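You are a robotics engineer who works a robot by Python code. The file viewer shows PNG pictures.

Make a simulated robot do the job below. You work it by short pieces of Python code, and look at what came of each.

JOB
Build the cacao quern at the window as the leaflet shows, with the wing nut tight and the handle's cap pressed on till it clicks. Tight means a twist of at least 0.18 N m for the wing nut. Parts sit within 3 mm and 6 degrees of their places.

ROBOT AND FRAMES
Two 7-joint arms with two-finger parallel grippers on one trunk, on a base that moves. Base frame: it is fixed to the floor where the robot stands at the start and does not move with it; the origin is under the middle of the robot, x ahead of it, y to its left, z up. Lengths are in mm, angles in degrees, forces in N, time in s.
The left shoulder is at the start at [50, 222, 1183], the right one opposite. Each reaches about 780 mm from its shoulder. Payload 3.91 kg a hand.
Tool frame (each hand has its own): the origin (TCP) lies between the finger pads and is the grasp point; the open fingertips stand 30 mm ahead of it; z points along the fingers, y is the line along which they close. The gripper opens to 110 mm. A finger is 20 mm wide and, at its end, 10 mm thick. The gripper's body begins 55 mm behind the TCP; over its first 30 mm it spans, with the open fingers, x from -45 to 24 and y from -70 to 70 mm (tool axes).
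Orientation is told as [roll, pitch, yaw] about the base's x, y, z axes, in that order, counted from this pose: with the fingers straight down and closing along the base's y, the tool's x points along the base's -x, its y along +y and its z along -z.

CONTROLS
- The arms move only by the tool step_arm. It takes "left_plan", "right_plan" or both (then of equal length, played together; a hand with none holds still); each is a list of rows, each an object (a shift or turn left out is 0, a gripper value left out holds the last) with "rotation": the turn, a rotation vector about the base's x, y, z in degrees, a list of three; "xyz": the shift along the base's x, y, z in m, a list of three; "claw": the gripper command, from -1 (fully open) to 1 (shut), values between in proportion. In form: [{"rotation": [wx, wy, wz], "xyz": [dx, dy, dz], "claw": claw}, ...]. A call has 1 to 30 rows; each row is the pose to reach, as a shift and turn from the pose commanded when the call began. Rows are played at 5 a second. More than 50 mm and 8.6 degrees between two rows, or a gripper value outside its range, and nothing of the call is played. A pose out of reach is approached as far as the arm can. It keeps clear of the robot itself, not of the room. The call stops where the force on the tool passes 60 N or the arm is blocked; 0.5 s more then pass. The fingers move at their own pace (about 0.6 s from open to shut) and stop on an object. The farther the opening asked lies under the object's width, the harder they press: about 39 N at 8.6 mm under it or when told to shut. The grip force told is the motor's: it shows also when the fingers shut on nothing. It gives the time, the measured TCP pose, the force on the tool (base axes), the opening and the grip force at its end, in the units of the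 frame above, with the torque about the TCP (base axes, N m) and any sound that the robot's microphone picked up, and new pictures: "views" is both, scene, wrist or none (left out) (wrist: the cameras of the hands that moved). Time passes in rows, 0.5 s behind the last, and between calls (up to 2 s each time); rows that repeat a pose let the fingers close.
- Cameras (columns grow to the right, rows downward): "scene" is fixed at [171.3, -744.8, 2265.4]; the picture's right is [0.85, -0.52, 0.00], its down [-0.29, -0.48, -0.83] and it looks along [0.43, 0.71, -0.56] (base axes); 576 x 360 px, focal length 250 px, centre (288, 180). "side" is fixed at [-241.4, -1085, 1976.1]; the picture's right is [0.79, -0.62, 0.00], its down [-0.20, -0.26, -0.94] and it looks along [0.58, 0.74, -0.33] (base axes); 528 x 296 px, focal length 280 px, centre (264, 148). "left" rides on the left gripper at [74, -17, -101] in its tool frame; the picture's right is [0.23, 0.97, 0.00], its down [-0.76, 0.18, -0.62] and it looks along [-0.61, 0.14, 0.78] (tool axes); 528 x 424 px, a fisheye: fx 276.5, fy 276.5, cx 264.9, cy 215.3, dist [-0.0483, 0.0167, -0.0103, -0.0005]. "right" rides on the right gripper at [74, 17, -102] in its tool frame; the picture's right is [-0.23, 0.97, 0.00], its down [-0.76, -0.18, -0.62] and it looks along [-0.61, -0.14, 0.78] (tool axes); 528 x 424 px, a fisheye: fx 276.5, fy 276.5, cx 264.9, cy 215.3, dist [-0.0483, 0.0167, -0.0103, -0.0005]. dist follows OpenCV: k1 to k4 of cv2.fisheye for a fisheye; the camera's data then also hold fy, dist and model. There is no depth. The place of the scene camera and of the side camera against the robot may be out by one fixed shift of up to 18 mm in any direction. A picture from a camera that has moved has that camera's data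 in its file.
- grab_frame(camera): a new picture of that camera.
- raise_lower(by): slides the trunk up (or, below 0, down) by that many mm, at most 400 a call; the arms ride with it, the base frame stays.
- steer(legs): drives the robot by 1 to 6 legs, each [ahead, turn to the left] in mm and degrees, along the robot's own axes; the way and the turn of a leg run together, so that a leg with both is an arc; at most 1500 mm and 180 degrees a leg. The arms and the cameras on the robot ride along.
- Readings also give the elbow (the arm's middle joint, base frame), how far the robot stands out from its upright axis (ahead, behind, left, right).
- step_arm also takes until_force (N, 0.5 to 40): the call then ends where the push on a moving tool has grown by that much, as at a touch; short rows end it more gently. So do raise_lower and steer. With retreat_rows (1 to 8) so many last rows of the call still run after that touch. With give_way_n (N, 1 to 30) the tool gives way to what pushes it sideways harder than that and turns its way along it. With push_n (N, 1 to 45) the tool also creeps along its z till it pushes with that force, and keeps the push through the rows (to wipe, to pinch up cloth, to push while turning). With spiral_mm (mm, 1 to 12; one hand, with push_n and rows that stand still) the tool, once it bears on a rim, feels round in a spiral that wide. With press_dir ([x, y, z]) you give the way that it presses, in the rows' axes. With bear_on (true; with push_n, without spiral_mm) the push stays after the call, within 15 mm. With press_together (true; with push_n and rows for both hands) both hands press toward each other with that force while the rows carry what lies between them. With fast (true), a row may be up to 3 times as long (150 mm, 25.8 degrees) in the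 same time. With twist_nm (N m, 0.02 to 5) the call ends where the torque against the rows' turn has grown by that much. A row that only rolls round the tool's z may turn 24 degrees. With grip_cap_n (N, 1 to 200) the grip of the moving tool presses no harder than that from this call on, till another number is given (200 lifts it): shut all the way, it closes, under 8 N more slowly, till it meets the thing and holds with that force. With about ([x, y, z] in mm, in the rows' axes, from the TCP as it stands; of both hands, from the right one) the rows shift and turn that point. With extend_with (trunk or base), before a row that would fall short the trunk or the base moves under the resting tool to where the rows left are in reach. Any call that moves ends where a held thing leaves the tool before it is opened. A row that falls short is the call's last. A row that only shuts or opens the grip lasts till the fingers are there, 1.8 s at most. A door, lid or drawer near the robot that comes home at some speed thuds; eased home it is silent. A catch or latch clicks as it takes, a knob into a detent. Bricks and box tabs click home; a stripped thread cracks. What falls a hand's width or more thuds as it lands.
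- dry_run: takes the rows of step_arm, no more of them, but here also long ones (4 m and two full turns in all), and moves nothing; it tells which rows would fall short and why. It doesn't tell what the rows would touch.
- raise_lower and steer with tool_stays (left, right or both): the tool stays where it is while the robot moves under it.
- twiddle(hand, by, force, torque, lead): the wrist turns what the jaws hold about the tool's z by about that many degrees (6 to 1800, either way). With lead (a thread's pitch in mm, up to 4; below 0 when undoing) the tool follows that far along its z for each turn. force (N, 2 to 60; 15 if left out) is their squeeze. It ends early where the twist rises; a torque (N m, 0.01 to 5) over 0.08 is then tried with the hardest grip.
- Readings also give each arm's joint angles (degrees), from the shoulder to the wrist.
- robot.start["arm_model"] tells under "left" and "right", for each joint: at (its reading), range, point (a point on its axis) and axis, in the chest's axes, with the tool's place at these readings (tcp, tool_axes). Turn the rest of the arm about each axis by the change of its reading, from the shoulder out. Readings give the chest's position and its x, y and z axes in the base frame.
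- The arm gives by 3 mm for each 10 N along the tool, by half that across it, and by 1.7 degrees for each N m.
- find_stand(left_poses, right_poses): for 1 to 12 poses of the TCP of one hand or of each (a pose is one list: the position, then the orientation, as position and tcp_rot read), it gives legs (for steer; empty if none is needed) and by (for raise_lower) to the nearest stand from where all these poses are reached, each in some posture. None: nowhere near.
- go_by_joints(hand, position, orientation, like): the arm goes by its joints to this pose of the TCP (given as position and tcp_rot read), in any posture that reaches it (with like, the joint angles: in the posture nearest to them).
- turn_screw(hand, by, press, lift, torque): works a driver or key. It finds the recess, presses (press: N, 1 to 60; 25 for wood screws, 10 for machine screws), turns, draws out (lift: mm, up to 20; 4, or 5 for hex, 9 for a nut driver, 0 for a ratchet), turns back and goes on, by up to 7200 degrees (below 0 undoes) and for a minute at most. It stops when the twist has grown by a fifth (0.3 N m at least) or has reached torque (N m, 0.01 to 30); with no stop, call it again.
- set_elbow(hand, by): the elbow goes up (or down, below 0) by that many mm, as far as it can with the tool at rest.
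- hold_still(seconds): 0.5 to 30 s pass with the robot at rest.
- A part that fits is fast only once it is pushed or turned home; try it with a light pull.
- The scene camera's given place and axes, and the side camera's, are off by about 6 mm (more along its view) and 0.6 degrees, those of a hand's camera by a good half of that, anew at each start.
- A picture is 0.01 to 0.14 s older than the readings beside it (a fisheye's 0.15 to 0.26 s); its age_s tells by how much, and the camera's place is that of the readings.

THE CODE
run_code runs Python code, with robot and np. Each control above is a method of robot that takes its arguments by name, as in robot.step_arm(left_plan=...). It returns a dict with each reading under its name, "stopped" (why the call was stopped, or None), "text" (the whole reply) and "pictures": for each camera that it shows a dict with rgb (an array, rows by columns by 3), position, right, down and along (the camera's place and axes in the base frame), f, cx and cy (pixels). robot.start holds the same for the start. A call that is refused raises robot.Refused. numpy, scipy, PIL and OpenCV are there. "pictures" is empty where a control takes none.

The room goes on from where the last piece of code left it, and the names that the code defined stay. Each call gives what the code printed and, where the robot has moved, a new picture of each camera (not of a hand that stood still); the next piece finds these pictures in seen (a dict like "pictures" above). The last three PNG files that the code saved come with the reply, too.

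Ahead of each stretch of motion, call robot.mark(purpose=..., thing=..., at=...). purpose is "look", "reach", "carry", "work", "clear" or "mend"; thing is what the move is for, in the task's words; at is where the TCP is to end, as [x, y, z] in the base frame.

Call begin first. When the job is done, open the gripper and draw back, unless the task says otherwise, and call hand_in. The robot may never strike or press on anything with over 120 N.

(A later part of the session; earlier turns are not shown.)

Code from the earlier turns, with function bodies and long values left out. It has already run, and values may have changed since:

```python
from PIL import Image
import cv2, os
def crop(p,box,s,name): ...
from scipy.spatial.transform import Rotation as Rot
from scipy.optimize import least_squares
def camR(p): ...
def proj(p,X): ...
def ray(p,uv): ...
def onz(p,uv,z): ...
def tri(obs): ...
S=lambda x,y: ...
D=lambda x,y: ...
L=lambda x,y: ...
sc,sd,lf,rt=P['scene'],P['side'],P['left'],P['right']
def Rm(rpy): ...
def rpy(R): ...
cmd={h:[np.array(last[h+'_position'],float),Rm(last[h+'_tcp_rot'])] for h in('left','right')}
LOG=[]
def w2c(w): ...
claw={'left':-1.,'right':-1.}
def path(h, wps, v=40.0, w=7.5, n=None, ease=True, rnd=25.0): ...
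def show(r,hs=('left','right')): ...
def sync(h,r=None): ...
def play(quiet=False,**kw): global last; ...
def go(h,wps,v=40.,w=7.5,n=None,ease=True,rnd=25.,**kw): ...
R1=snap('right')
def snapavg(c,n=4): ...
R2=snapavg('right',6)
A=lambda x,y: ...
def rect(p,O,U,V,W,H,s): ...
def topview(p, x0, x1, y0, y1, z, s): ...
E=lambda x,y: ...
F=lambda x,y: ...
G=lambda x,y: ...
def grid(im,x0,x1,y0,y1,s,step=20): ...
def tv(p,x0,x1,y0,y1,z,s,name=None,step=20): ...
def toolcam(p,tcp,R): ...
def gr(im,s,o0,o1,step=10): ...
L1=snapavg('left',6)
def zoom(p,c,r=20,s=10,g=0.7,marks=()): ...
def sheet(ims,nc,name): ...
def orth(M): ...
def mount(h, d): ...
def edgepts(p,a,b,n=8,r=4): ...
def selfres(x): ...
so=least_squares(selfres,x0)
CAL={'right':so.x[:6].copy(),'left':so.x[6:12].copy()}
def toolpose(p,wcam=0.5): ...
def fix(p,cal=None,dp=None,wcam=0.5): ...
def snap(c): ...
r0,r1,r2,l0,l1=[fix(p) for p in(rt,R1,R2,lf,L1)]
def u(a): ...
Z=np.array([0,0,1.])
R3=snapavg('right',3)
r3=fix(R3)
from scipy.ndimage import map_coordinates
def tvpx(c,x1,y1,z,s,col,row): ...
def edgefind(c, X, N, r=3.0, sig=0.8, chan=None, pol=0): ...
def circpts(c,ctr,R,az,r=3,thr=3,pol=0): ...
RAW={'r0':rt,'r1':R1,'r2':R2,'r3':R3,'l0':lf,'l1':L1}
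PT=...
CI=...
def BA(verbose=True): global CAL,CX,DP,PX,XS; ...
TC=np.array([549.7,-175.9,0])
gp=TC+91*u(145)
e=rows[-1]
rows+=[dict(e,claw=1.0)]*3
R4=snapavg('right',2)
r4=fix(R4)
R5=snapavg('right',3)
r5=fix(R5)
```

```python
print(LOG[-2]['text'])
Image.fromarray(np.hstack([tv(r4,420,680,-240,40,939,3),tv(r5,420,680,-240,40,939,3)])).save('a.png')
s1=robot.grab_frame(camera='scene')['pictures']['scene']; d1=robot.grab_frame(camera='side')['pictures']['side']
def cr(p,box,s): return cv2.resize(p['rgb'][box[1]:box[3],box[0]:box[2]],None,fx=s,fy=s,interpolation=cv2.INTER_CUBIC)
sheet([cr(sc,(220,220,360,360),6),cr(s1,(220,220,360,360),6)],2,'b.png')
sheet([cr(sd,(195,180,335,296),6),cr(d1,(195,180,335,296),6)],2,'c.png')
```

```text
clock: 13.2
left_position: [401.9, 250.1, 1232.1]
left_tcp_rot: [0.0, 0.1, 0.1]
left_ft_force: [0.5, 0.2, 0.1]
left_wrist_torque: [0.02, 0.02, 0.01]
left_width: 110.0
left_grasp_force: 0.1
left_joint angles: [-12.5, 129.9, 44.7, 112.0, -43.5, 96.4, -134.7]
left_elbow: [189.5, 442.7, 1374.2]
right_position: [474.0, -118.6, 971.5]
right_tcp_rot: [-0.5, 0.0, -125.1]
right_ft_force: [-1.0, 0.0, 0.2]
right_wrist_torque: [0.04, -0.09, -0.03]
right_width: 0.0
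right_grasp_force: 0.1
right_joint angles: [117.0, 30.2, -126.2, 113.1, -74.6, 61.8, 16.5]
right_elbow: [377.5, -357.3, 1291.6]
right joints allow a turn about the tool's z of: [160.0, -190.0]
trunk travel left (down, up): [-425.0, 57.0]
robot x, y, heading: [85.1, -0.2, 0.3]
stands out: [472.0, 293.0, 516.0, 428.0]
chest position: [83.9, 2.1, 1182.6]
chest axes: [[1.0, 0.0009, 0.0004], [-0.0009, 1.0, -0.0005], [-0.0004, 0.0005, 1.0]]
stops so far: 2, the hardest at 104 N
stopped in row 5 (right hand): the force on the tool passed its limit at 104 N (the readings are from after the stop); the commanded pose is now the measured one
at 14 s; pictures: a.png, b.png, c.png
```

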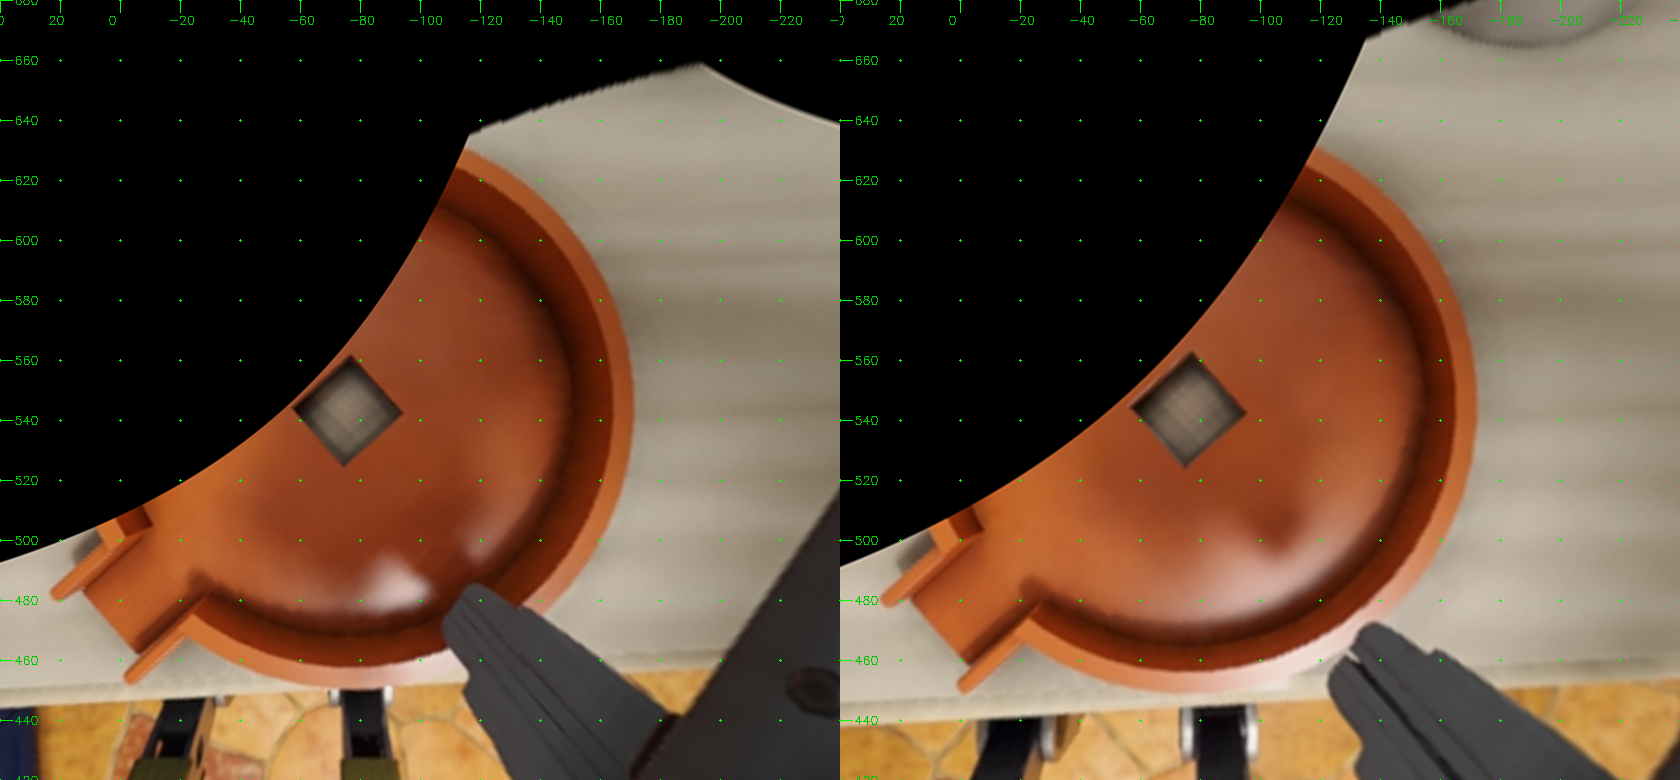

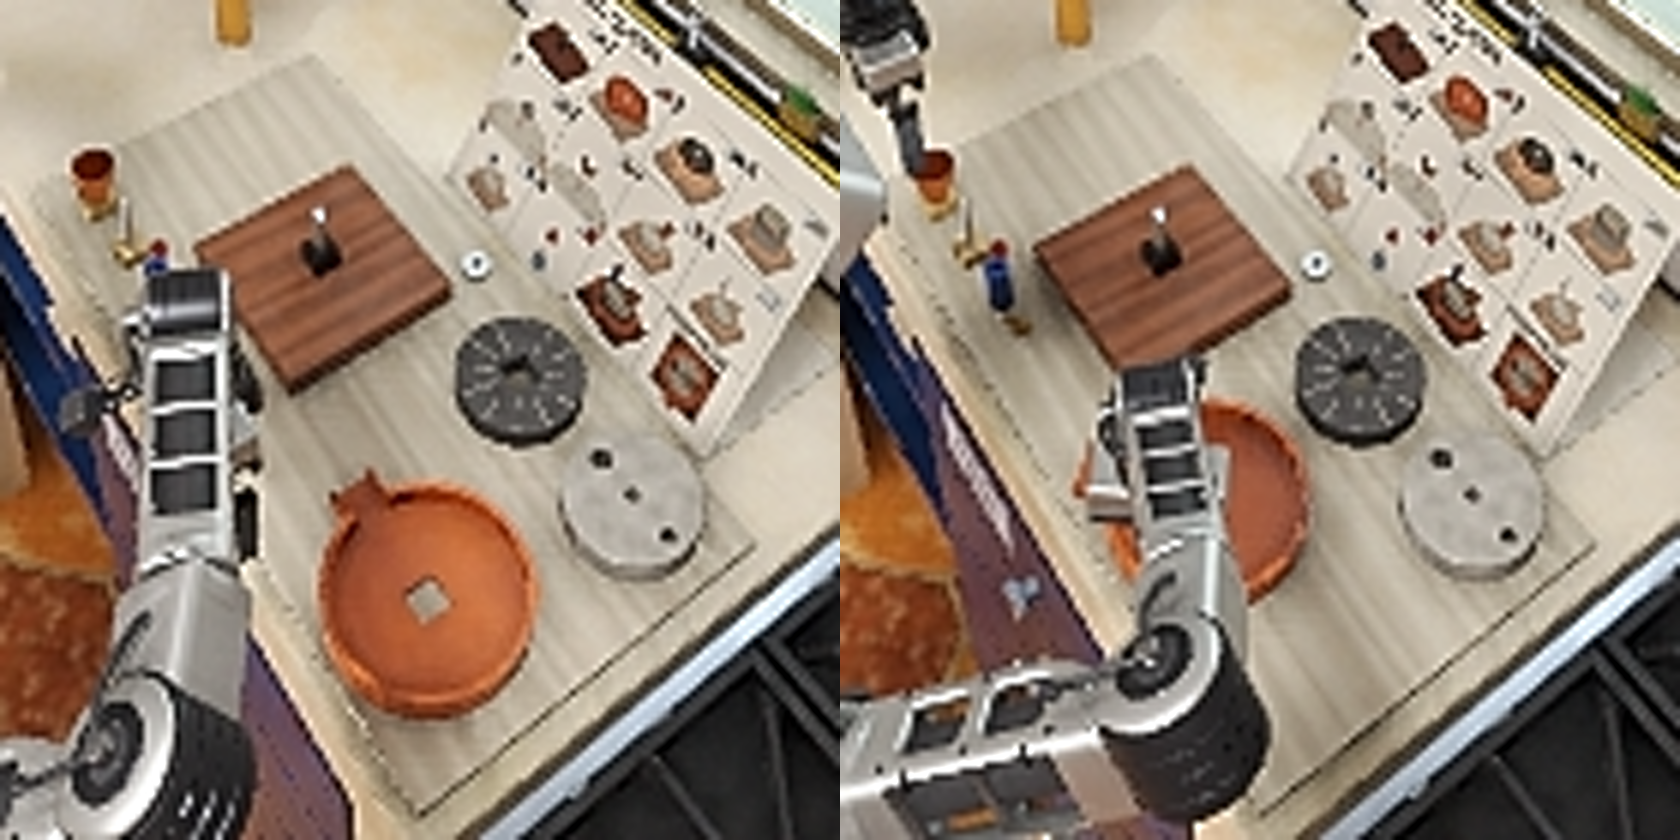

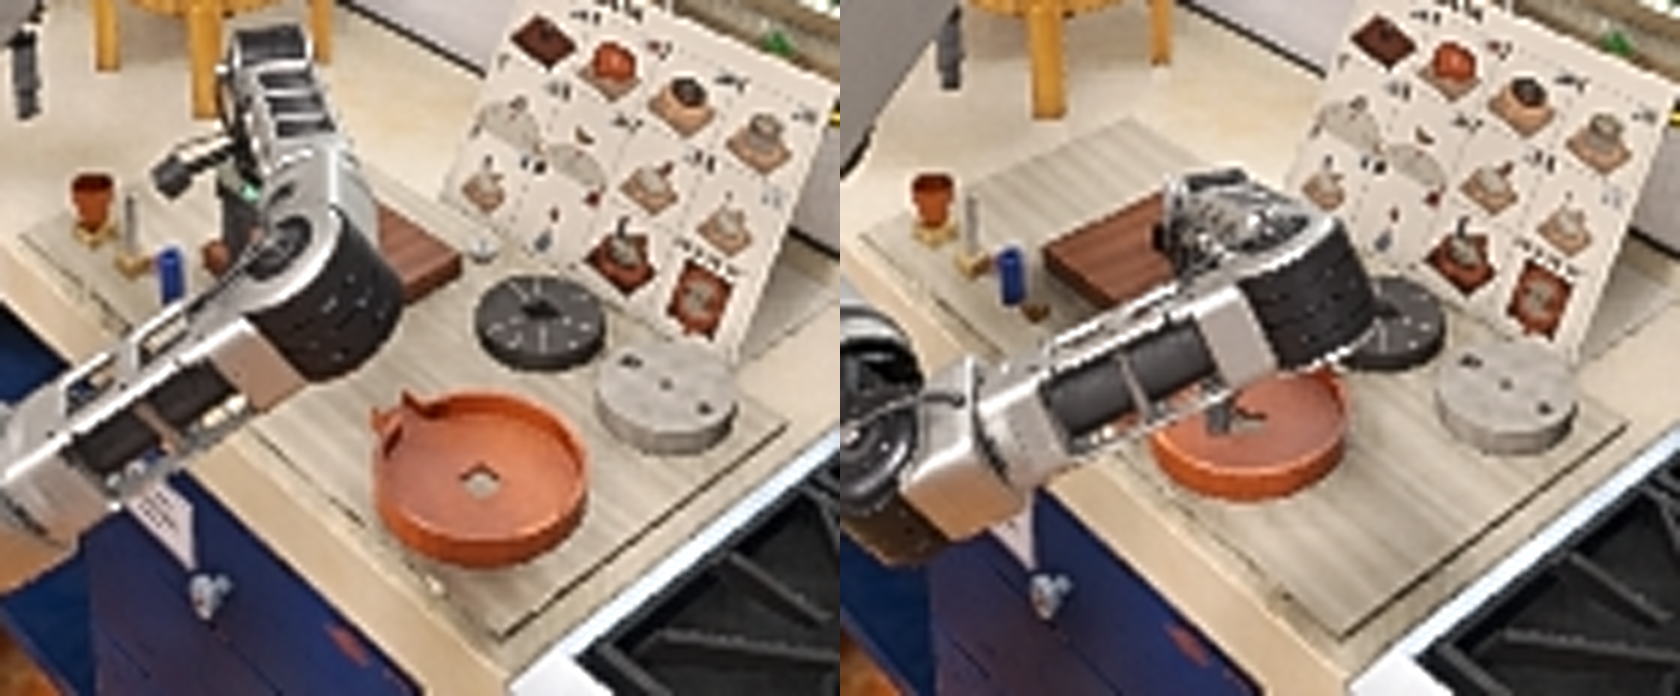

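```python
RAW.update(r4=R4,r5=R5)
for nm,a,b in zip('abcd',[(351,355),(403,412),(345,466),(292,409)],[(1192,351),(1246,412),(1186,468),(1129,407)]):
    PT['t2'+nm]={'r4':tvpx(r4,680,40,939,3,*a),'r5':tvpx(r5,680,40,939,3,b[0]-840,b[1])}
CI['tray2in']=dict(x=[545,-77,939,88],obs={'r4':circpts(r4,(545,-77,939),87.7,np.r_[155:195:6,240:335:6]),'r5':circpts(r5,(545,-77,939),88,np.r_[155:335:6])})
BA()
def cam(k): return fix(RAW[k],dp=DP[k])
r4=cam('r4'); r5=cam('r5')
H=np.array([onz(r4,PT['t2'+n]['r4'],917.3)[0] for n in'abcd']); print(H,H.mean(0),[np.degrees(np.arctan2(*(H[i]-H[i-1])[1::-1])) for i in range(4)])
c=mount('right',CAL['right'])
sheet([zoom(R4,(262,180),40,9,marks=proj(c,[(9.5,0,30),(9.5,7,30),(9.5,-7,30),(9.5,0,0),(9.5,0,-30)])),zoom(R3,(222,185),40,9,marks=proj(c,[(9.5,-20,30),(-9.5,-20,30)]))],2,'a.png')
```

```text
cost 28.100880396206936 329 {'right': array([ 0.26, -0.12,  1.72, -0.01,  0.41, -0.33]), 'left': array([ 2.61,  0.55, -6.12, -0.03, -0.19, -0.04])} [0.56 0.36 0.84 0.1  0.13 0.12 0.56 0.42 0.88 0.12 0.15 0.13] [ 22.61 -62.44  25.02  45.61   9.48  55.16  29.95]
r0 [ 0.04  0.05 -0.01  0.02  0.02  0.01]
r1 [-0.1  -0.07  0.04 -0.03 -0.   -0.03]
r2 [-0.11  0.2  -0.14  0.02  0.01 -0.01]
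r3 [ 0.22 -0.19  0.06 -0.01 -0.01 -0.  ]
l0 [ 0.26 -0.08  0.12 -0.01 -0.04 -0.01]
l1 [-0.31  0.1  -0.07  0.01  0.03  0.  ]
r4 [ 0.    0.63  0.05  0.01 -0.01  0.  ]
r5 [-0.   -0.63 -0.05 -0.02  0.01 -0.  ]
lpin [ 762.09 -257.41  932.03] [2.02 2.01 2.84]
lc [ 759.07 -209.39  932.2 ] [1.99 1.7  2.92]
lfeed [ 756.18 -164.68  932.77] [1.99 1.4  3.03]
sp [ 634.71  165.31 1029.87] [1.9  1.13 2.23]
NLt [531.22 257.47 938.73] [1.53 1.3  2.56]
blue [479.39 232.67 963.58] [1.28 1.05 2.12]
nut [481.23 189.68 917.05] [3.79 1.38 8.26]
tha [ 564.19 -159.17  917.99] [0.84 0.88 1.96]
thb [ 566.01 -191.01  916.81] [0.87 1.02 1.85]
thc [ 535.02 -192.81  916.39] [0.73 0.97 1.77]
thd [ 533.35 -161.13  916.48] [0.69 0.82 1.8 ]
t2a [569.37 -78.66 905.14] [2.04 0.97 9.42]
t2b [544.98 -99.58 909.56] [0.9  1.73 9.01]
t2c [522.58 -76.38 900.2 ] [ 0.91  0.99 14.79]
t2d [546.45 -54.21 909.92] [ 2.02  2.17 22.64]
trayin [ 549.75 -176.05  939.05   87.94] [0.65 0.69 1.3  0.43]
tray2in [546.07 -77.04 928.01  94.53] [0.64 0.87 3.46 1.95]
[[566.65 -77.81 917.3 ]
 [544.51 -98.   917.3 ]
 [523.54 -75.49 917.3 ]
 [545.67 -54.9  917.3 ]] [545.09 -76.55 917.3 ] [np.float64(-47.518399522322674), np.float64(-137.63327827267088), np.float64(132.9657951747407), np.float64(42.92990643136494)]
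at 14 s; pictures: a.png
```

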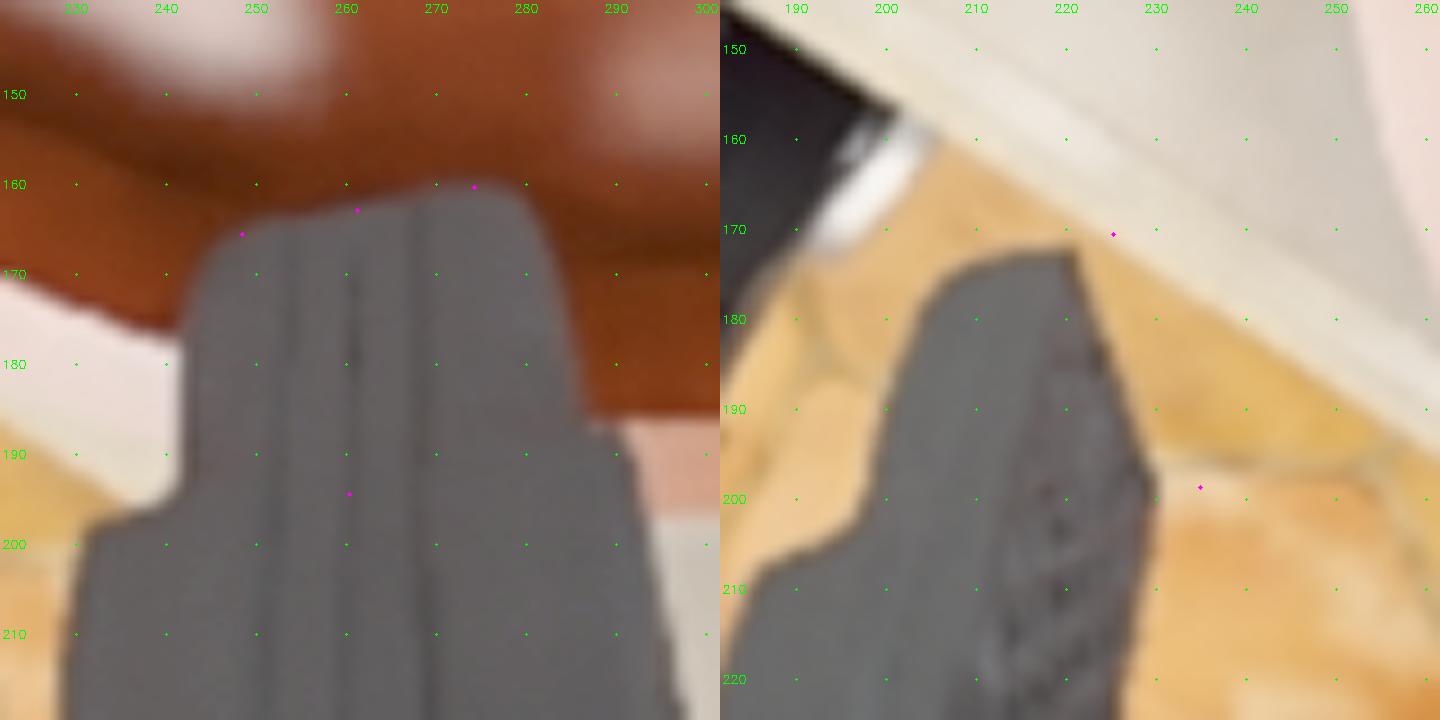

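```python
g=robot.grab_frame(camera='right'); print(g['text'], g['pictures']['right']['age_s'], g['pictures']['right']['position'],R5['position'])
R6=snapavg('right',3)
def shift(a,b,box):
    A_=a['rgb'][box[1]:box[3],box[0]:box[2]].mean(2).astype(np.float32); B_=b['rgb'][box[1]:box[3],box[0]:box[2]].mean(2).astype(np.float32)
    W=np.eye(2,3,dtype=np.float32); cc,W=cv2.findTransformECC(A_,B_,W,cv2.MOTION_TRANSLATION); return W[:,2]
for box in[(250,0,330,60),(100,10,170,85),(360,60,440,150)]: print(shift(R5,R6,box))
sheet([R5['rgb'],R6['rgb']],2,'a.png')
```

```text
taken 0.188 [ 530.9  -73.5 1113.4] [ 530.9  -73.5 1113.4]
[ 0. -0.]
[0. 0.]
[0. 0.]
at 14 s; pictures: a.png
```

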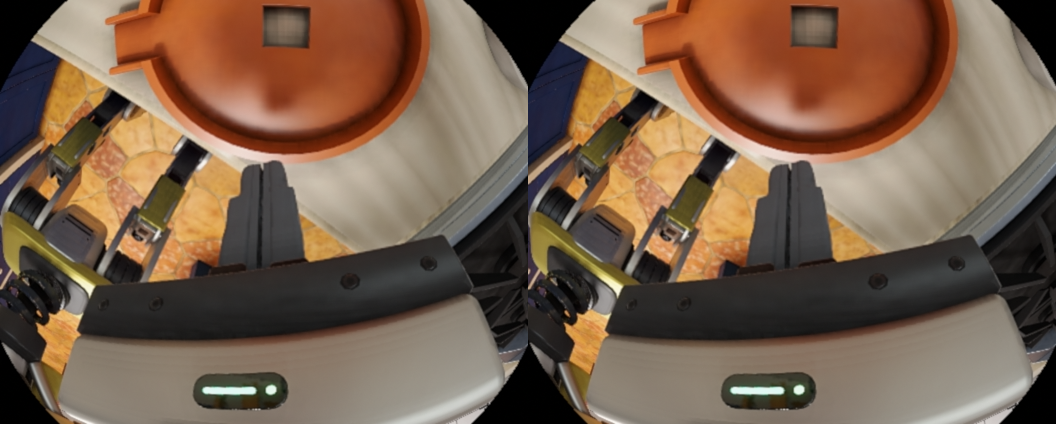

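```python
for n in'abcd': T2=PT.pop('t2'+n); PT.setdefault('_',{})[n]=T2['r5']
h5=PT.pop('_'); c5=CI.pop('tray2in')['obs']['r5']; del RAW['r4'],RAW['r5']; BA(False)
r5=fix(R5)
def fitcirc(c,uv,z):
    Q=onz(c,uv,z)[:,:2]; s=least_squares(lambda x:np.hypot(*(Q-x[:2]).T)-x[2],np.r_[Q.mean(0),np.std(Q)*0+30],loss='soft_l1',f_scale=0.3); return s.x,np.std(s.fun)
print(fitcirc(r5,c5,939))
H=np.array([onz(r5,h5[n],917)[0] for n in'abcd']); print(H.mean(0),[(round(np.linalg.norm(H[i]-H[i-1]),1),round(np.degrees(np.arctan2(*(H[i]-H[i-1])[1::-1])),1)) for i in range(4)])
print(toolpose(R5,0),toolpose(R5,1)[0],cmd['right'][0])
```

```text
(array([545.28, -76.06,  89.02]), np.float64(0.08095655842025991))
[545.16 -76.36 917.  ] [(np.float64(31.7), np.float64(-48.4)), (np.float64(30.6), np.float64(-138.5)), (np.float64(30.9), np.float64(133.0)), (np.float64(31.4), np.float64(43.1))]
(array([ 474.6, -123.6, 1011.8]), array([[ 0.57,  0.82,  0.  ],
       [ 0.82, -0.57,  0.01],
       [ 0.01, -0.01, -1.  ]])) [ 474.   -123.01 1010.88] [ 475.16 -123.7  1010.  ]
at 14 s; pictures: none, as the robot has not moved
```

```python
_path=path
def path(h,wps,v=40.,w=7.5,n=None,ease=True,rnd=25.,hold=0):
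    rows=_path(h,wps,v,w,n,ease,rnd)
    tg=[claw[h]]+[w2c(wp[2]) for wp in wps if len(wp)>2 and wp[2] is not None]
    cur=claw[h]; prev=cur; k=1
    for row in rows:   # whole steps of the opening instead of small ones
        c=row['claw']
        if k<len(tg) and (abs(c-prev)>1e-6 or abs(tg[k]-cur)<1e-6): cur=tg[k]
        if k<len(tg) and (c-tg[k])*(tg[k]-tg[k-1])>=-1e-9: k+=1
        prev=c; row['claw']=cur
    rows[-1]['claw']=tg[-1]
    return rows+[dict(rows[-1]) for i in range(hold)]
def go(h,wps,v=40.,w=7.5,n=None,ease=True,rnd=25.,hold=0,**kw):
    return play(**{h+'_plan':path(h,wps,v,w,n,ease,rnd,hold)},**kw)
def grip(h,width=0,n=1,**kw):
    return play(**{h+'_plan':[{'xyz':[0,0,0],'rotation':[0,0,0],'claw':w2c(width)} for i in range(n)]},**kw)
TC=np.array([545.2,-76.2,0]); gp=TC+91*u(185)
robot.mark(purpose='mend',thing='tray',at=(gp+Z*951).tolist())
r=go('right',[(gp+Z*982,(0,0,-85),32)],hold=1)
R7=snapavg('right',2); r7=fix(R7)
print(fitcirc(r7,circpts(r7,(545.2,-76.2,939),88,np.r_[-20:110:6]),939))
print(r['right_width'])
tv(r7,420,660,-200,40,939,4,'a.png');
```

```text
right p [456.1 -83.6 982.5] rot [  0.3   0.5 -84.7] F [0.5 0.2 0.4] T [ 0.03 -0.01 -0.01] w 31.9 g 0.1 q [ 115.   27. -120.  115.  -76.   65.  -16.]
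t 16.2 stopped: None {"right joints allow a turn about the tool's z of": [200.0, -150.0], 'stops so far': '2, the hardest at 104 N'}
(array([546.16, -75.64,  88.36]), np.float64(0.2700127925713261))
31.9
at 16 s; pictures: scene, right, side, a.png
```

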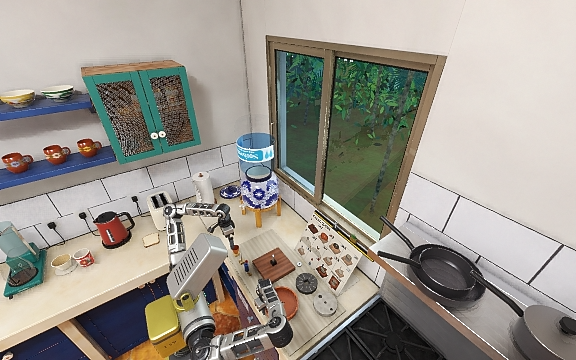

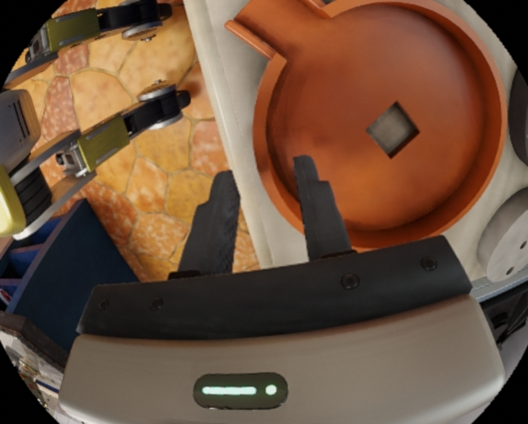

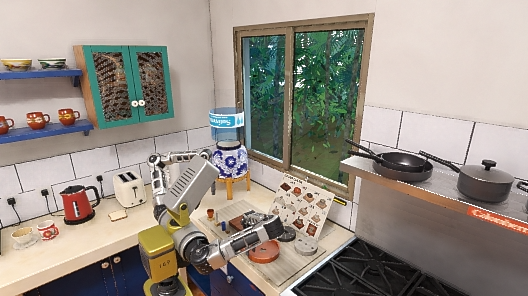

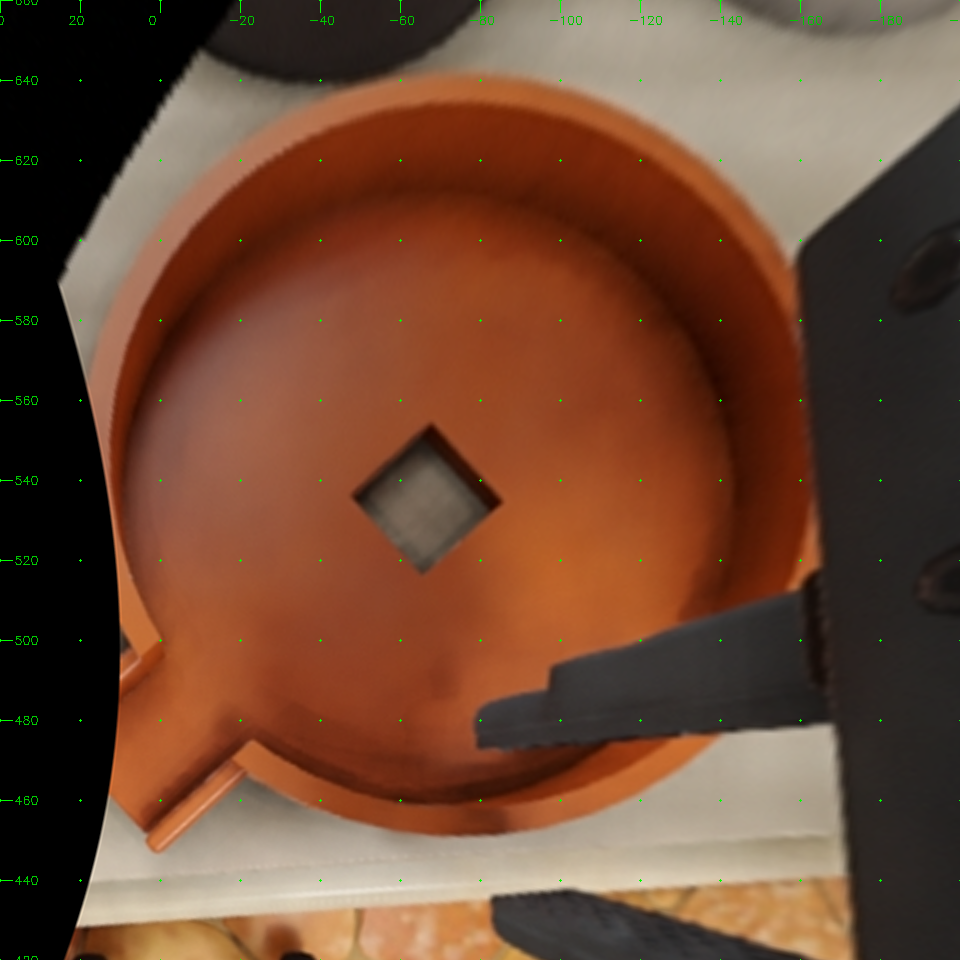

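```python
r=go('right',[(gp+Z*950.5,)],v=8,ease=False,until_force=4)
if not r['stopped']:
    r=grip('right',0)
    print(r['text'])
```

```text
right p [455.3 -84.5 952. ] rot [  0.3   0.5 -84.8] F [ 0.   0.  -0.2] T [ 0.02  0.03 -0.02] w 31.9 g 0.0 q [ 111.   26. -123.  114.  -81.   61.  -14.]
t 17.9 stopped: None {"right joints allow a turn about the tool's z of": [200.0, -150.0], 'stops so far': '2, the hardest at 104 N'}
right p [455.1 -84.7 952. ] rot [  0.1   0.6 -85. ] F [ 0.  -2.3  0. ] T [ 0.14  0.07 -0.21] w 7.2 g 39.4 q [ 111.   26. -123.  114.  -81.   61.  -14.]
t 18.4 stopped: None {'left_mean force': [0.04, 0.09, -0.29], 'right_mean force': [-0.39, -0.62, 0.39], "right joints allow a turn about the tool's z of": [200.0, -150.0], 'stops so far': '2, the hardest at 104 N'}
clock: 18.4
left_position: [401.9, 248.1, 1232.6]
left_tcp_rot: [0.0, 0.1, 0.1]
left_ft_force: [-0.9, 0.0, 0.8]
left_mean force: [0.04, 0.09, -0.29]
left_wrist_torque: [0.01, 0.01, 0.03]
left_width: 110.0
left_grasp_force: 0.0
left_joint angles: [-12.6, 129.7, 44.5, 112.5, -43.8, 96.0, -134.6]
left_elbow: [193.9, 444.0, 1378.0]
right_position: [455.1, -84.7, 952.0]
right_tcp_rot: [0.1, 0.6, -85.0]
right_ft_force: [0.0, -2.3, 0.0]
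right_mean force: [-0.39, -0.62, 0.39]
right_wrist_torque: [0.14, 0.07, -0.21]
right_width: 7.2
right_grasp_force: 39.4
right_joint angles: [111.0, 25.7, -122.6, 114.3, -80.7, 61.2, -14.0]
right_elbow: [396.8, -337.2, 1277.3]
right joints allow a turn about the tool's z of: [200.0, -150.0]
trunk travel left (down, up): [-425.0, 57.0]
robot x, y, heading: [85.1, -0.2, 0.3]
stands out: [429.0, 293.0, 516.0, 404.0]
chest position: [84.5, -0.5, 1185.5]
chest axes: [[1.0, 0.0009, 0.0], [-0.0009, 1.0, 0.0001], [0.0, -0.0001, 1.0]]
stops so far: 2, the hardest at 104 N
at 18 s; pictures: scene, right, side
```

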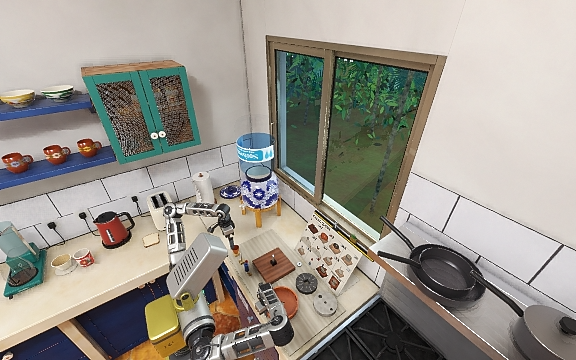

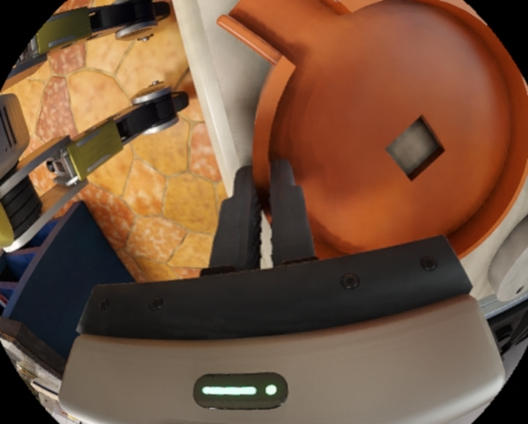

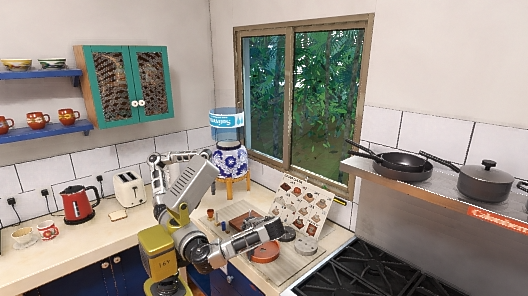

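```python
R8=snapavg('right',2)
robot.mark(purpose='carry',thing='tray',at=[583,90,979])
r=go('right',[(gp+Z*1010,)],v=20,hold=2)
R9=snapavg('right',3)
sheet([zoom(R8,(400,140),128,3,1),zoom(R9,(400,140),128,3,1)],2,'a.png')
sheet([zoom(R8,(415,150),40,9,1),zoom(R9,(415,150),40,9,1)],2,'b.png')
```

```text
right p [ 455.7  -84.8 1008.2] rot [ -0.2   0.7 -84.7] F [-0.1  1.  -5.5] T [-0.08  0.51  0.04] w 7.5 g 39.0 q [ 117.   28. -117.  115.  -73.   68.  -17.]
t 20.2 stopped: None {'left_mean force': [-0.13, 0.03, -0.15], 'right_mean force': [0.43, 0.22, -5.67], "right joints allow a turn about the tool's z of": [210.0, -150.0], 'stops so far': '2, the hardest at 104 N'}
at 20 s; pictures: scene, right, side, a.png, b.png
```

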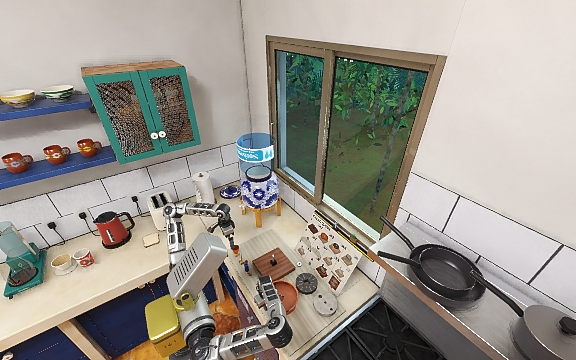

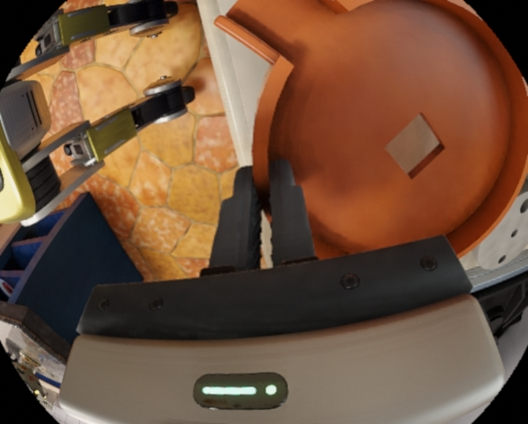

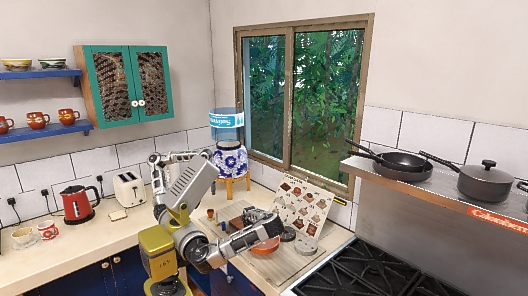

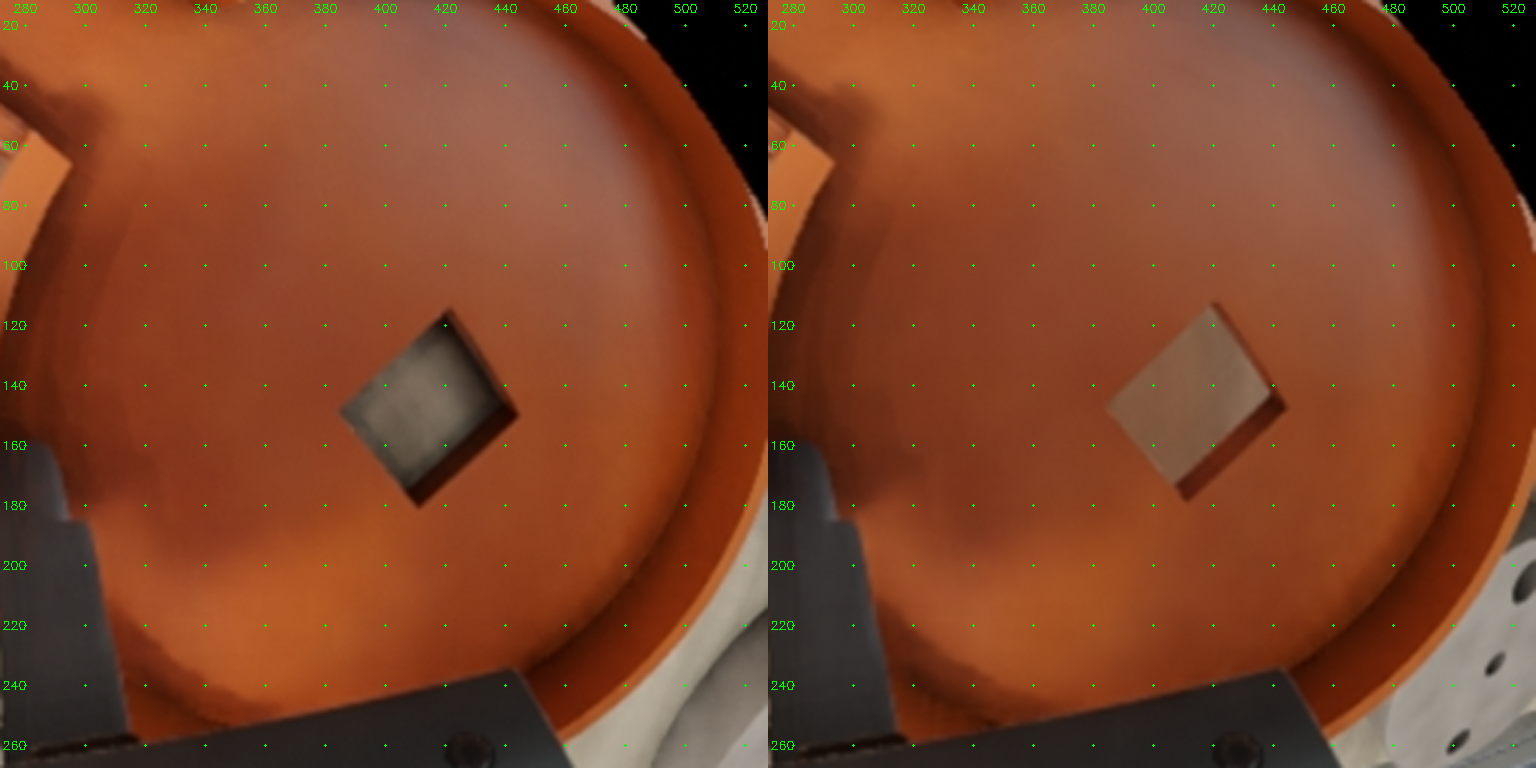

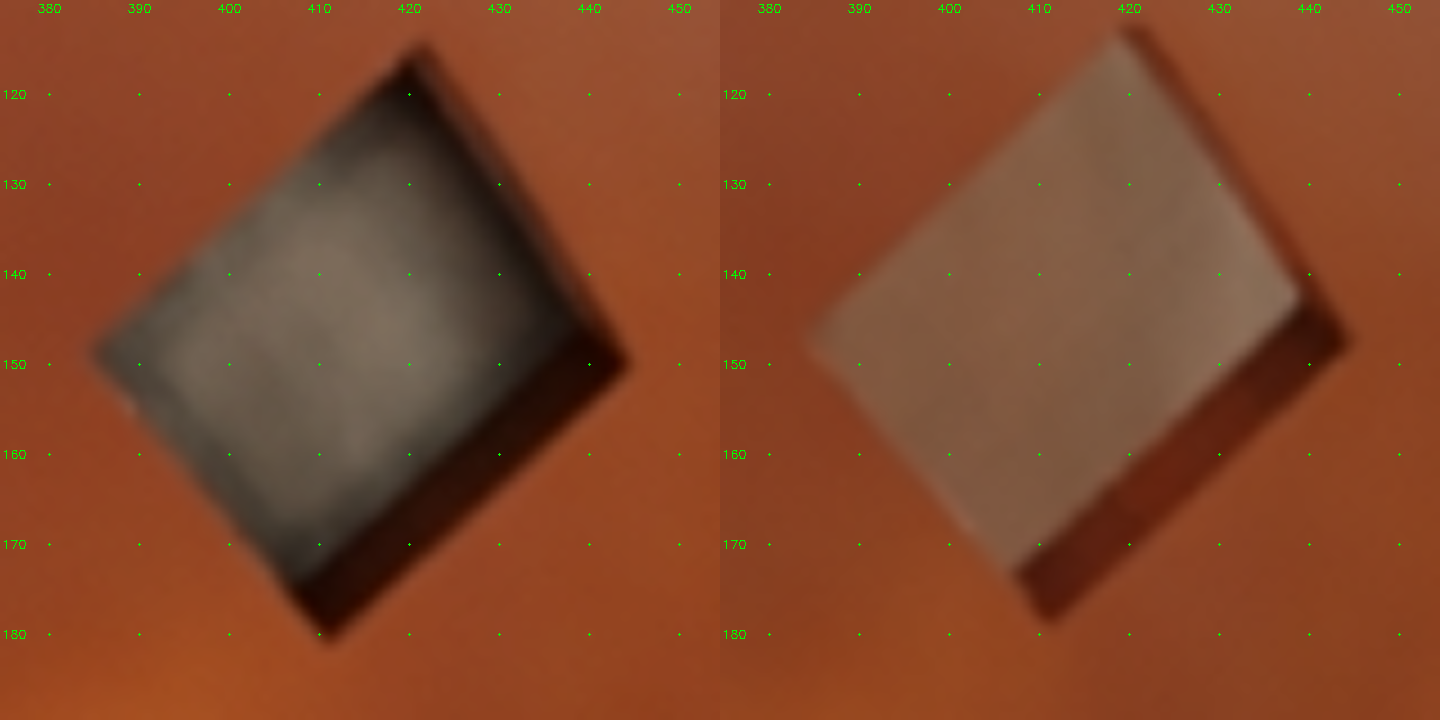

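```python
mR=mount('right',CAL['right'])
hc=[(384,147.7),(421,111.5),(445,147.7),(411.2,179.2)]
Ht=onz(mR,hc,35.3); print(Ht,[round(np.linalg.norm(Ht[i]-Ht[i-1]),1) for i in range(4)])
ht=Ht.mean(0); print(ht)
def sqyaw(Q):
    a=[np.degrees(np.arctan2(*(Q[i]-Q[i-1])[1::-1])) for i in range(4)]
    return np.degrees(np.angle(np.mean(np.exp(4j*np.radians(a)))))/4
print('yaw now',sqyaw(Ht@cmd['right'][1].T))
yaw=-85+(3.3-sqyaw(Ht@cmd['right'][1].T))%90; print(yaw)
SP=np.array([634.8,165.3,0])
# take out the sag of 0.7 degrees
Rt=Rm((0,0,yaw)); Rtc=Rot.from_rotvec(0.8*u(yaw),degrees=True).as_matrix()@Rt
tp=SP-Rt@ht; tp[2]=1084; print(tp, Rtc@ht, Rt@ht)
rows=path('right',[((485,-45,1088),(0,0,-72)),(tp,Rtc)],v=32,hold=2)
print(robot.dry_run(right_plan=rows)['text'])
```

```text
[[  3.49  69.98  35.3 ]
 [ 23.58  94.75  35.3 ]
 [ -1.7  114.43  35.3 ]
 [-21.28  89.67  35.3 ]] [np.float64(31.7), np.float64(31.9), np.float64(32.0), np.float64(31.6)]
[ 1.02 92.21 35.3 ]
yaw now 43.43749402614305
-35.13749402614305
[ 582.56   89.31 1084.  ] [ 52.51  76.39 -34.01] [ 52.24  75.99 -35.3 ]
every row is in reach
at 20 s; pictures: scene, side
```

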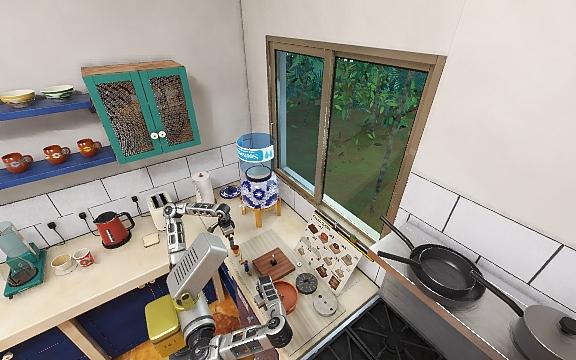

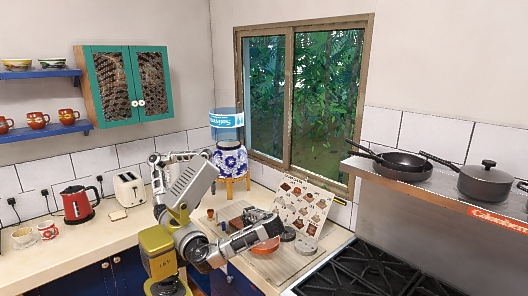

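```python
r=play(right_plan=rows)
R10=snapavg('right',3); r10=fix(R10); L2=snapavg('left',3); l2=fix(L2)
sheet([zoom(R10,(415,150),60,7,1,marks=proj(r10,[SP+Z*z for z in(1030,1020,1010)])),zoom(L2,(185,230),60,7,1,marks=proj(l2,[SP+Z*z for z in(1030,1020,1010)]))],2,'a.png')
tv(r10,480,780,20,310,938.5,4,'b.png');
```

```text
right p [ 584.3   90.4 1082. ] rot [  0.8   0.2 -35. ] F [-0.2 -0.3 -6.4] T [-0.48  0.28  0.04] w 7.1 g 38.9 q [ 107.  -11. -102.   49.  -67.   89.  -87.]
t 23.9 stopped: None {'left_mean force': [-0.19, -0.19, -0.01], 'right_mean force': [0.13, -0.06, -5.89], "right joints allow a turn about the tool's z of": [270.0, -80.0], 'stops so far': '2, the hardest at 104 N'}
at 24 s; pictures: scene, right, side, a.png, b.png
```

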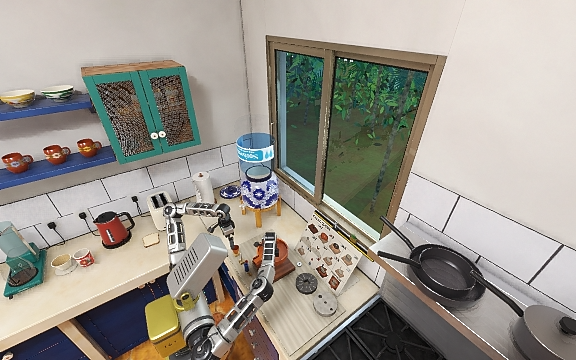

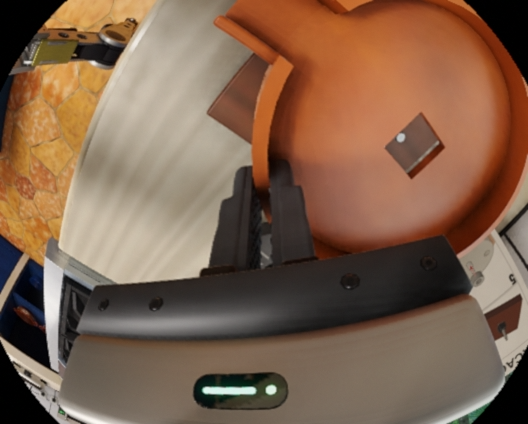

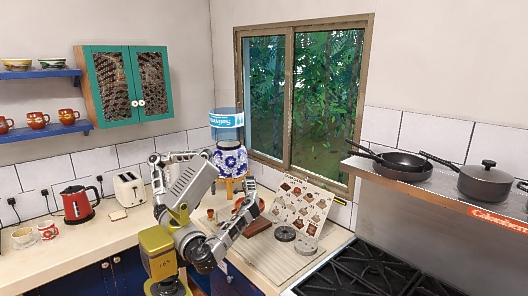

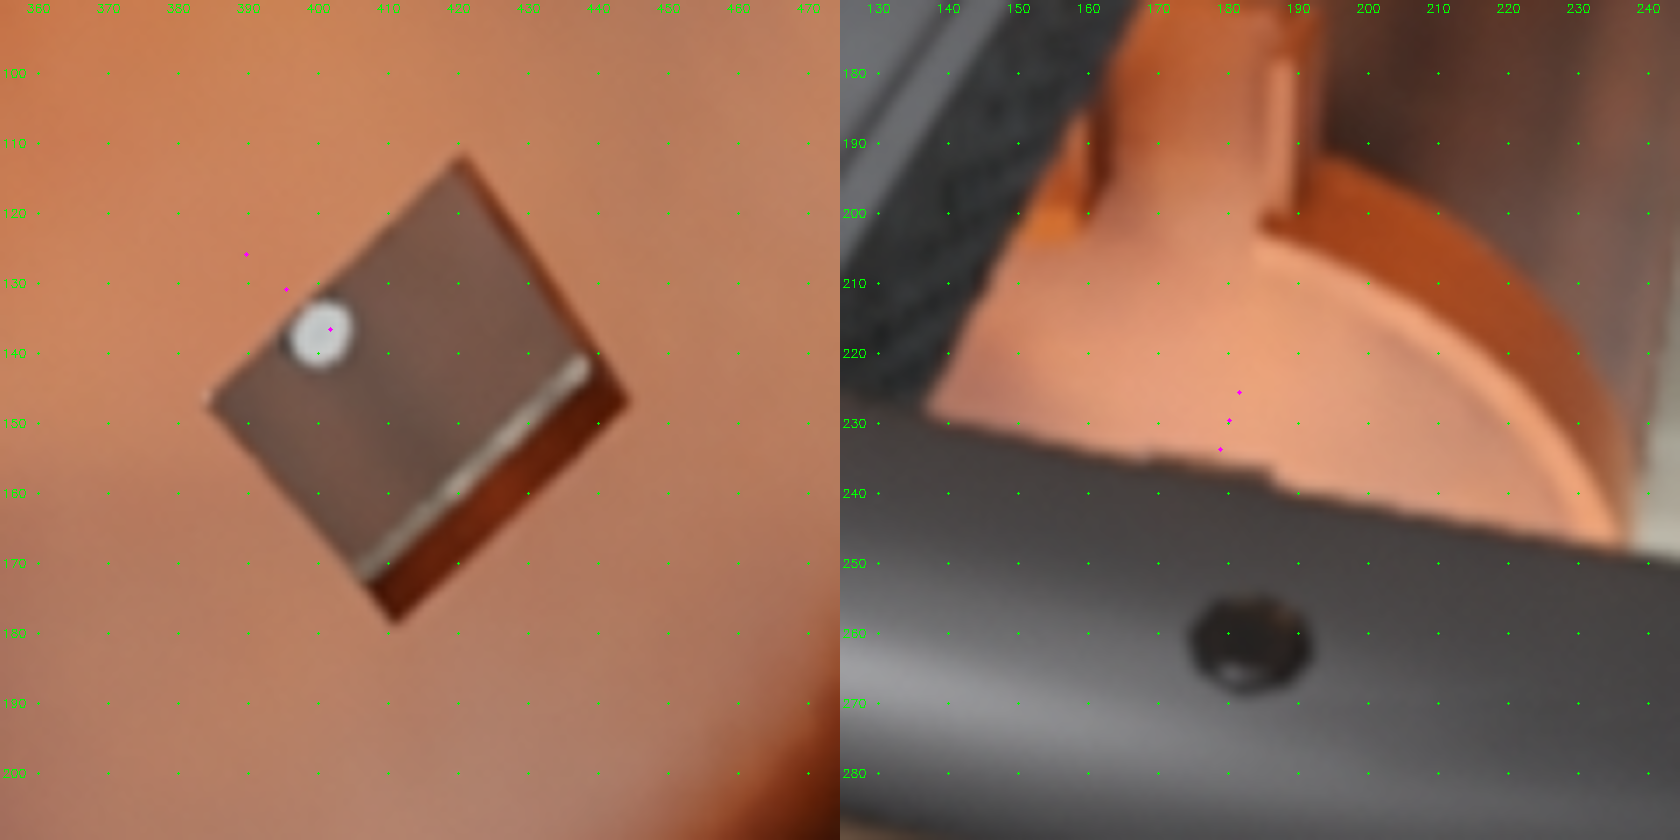

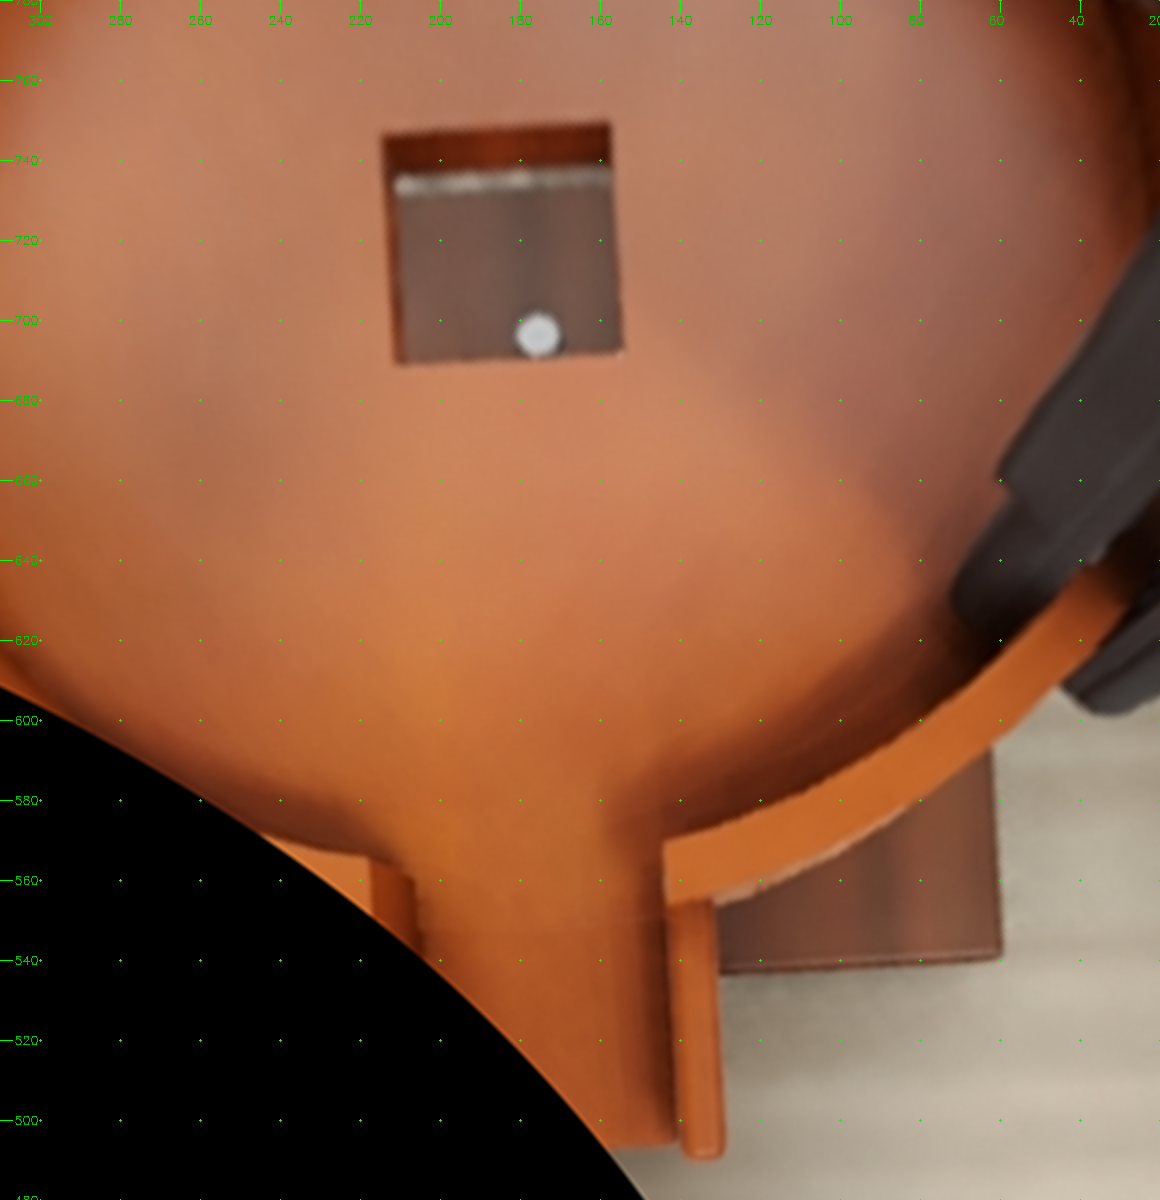

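```python
print('tip',onz(r10,(400.4,137.2),1030),'hole',r10['tcp']+r10['R']@ht, 'tcp',r10['tcp'],cmd['right'][0],rpy(r10['R']))
SP=np.array([634.6,165.0,0])
d=SP-(r10['tcp']+r10['R']@ht); d[2]=0; print(d)
tp=cmd['right'][0]+0.8*d; tp[2]=1014
r=go('right',[(tp,)],v=14,until_force=4,ease=False,hold=1)
R11=snapavg('right',3); r11=fix(R11)
print('hole',r11['tcp']+r11['R']@ht)
def sq(c,a,yaw,z): return [np.array([c[0],c[1],z])+a/2*(i*u(yaw)+j*u(yaw+90)) for i,j in((1,1),(1,-1),(-1,-1),(-1,1))]
sheet([zoom(R11,(425,155),60,8,1,marks=proj(r11,sq(SP,30,3.3,966)+[SP+Z*z for z in(966,990,1010,1030)]))],1,'a.png')
tv(r11,590,700,115,225,966,9,'b.png',step=10);
```

```text
tip [[ 634.56  164.28 1030.  ]] hole [ 635.72  167.06 1047.65] tcp [ 583.56   90.44 1081.67] [ 582.56   89.31 1084.  ] [  0.79   0.23 -34.96]
[-1.12 -2.06  0.  ]
right p [ 582.8   88.8 1013.2] rot [  0.9   0.6 -35.1] F [ 0.3 -0.1 -5.6] T [-0.46  0.29 -0.01] w 7.1 g 38.8 q [ 102.  -10. -109.   53.  -67.   80.  -86.]
t 27.2 stopped: None {"right joints allow a turn about the tool's z of": [270.0, -80.0], 'stops so far': '2, the hardest at 104 N'}
hole [634.52 165.08 979.43]
at 27 s; pictures: scene, right, side, a.png, b.png
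```

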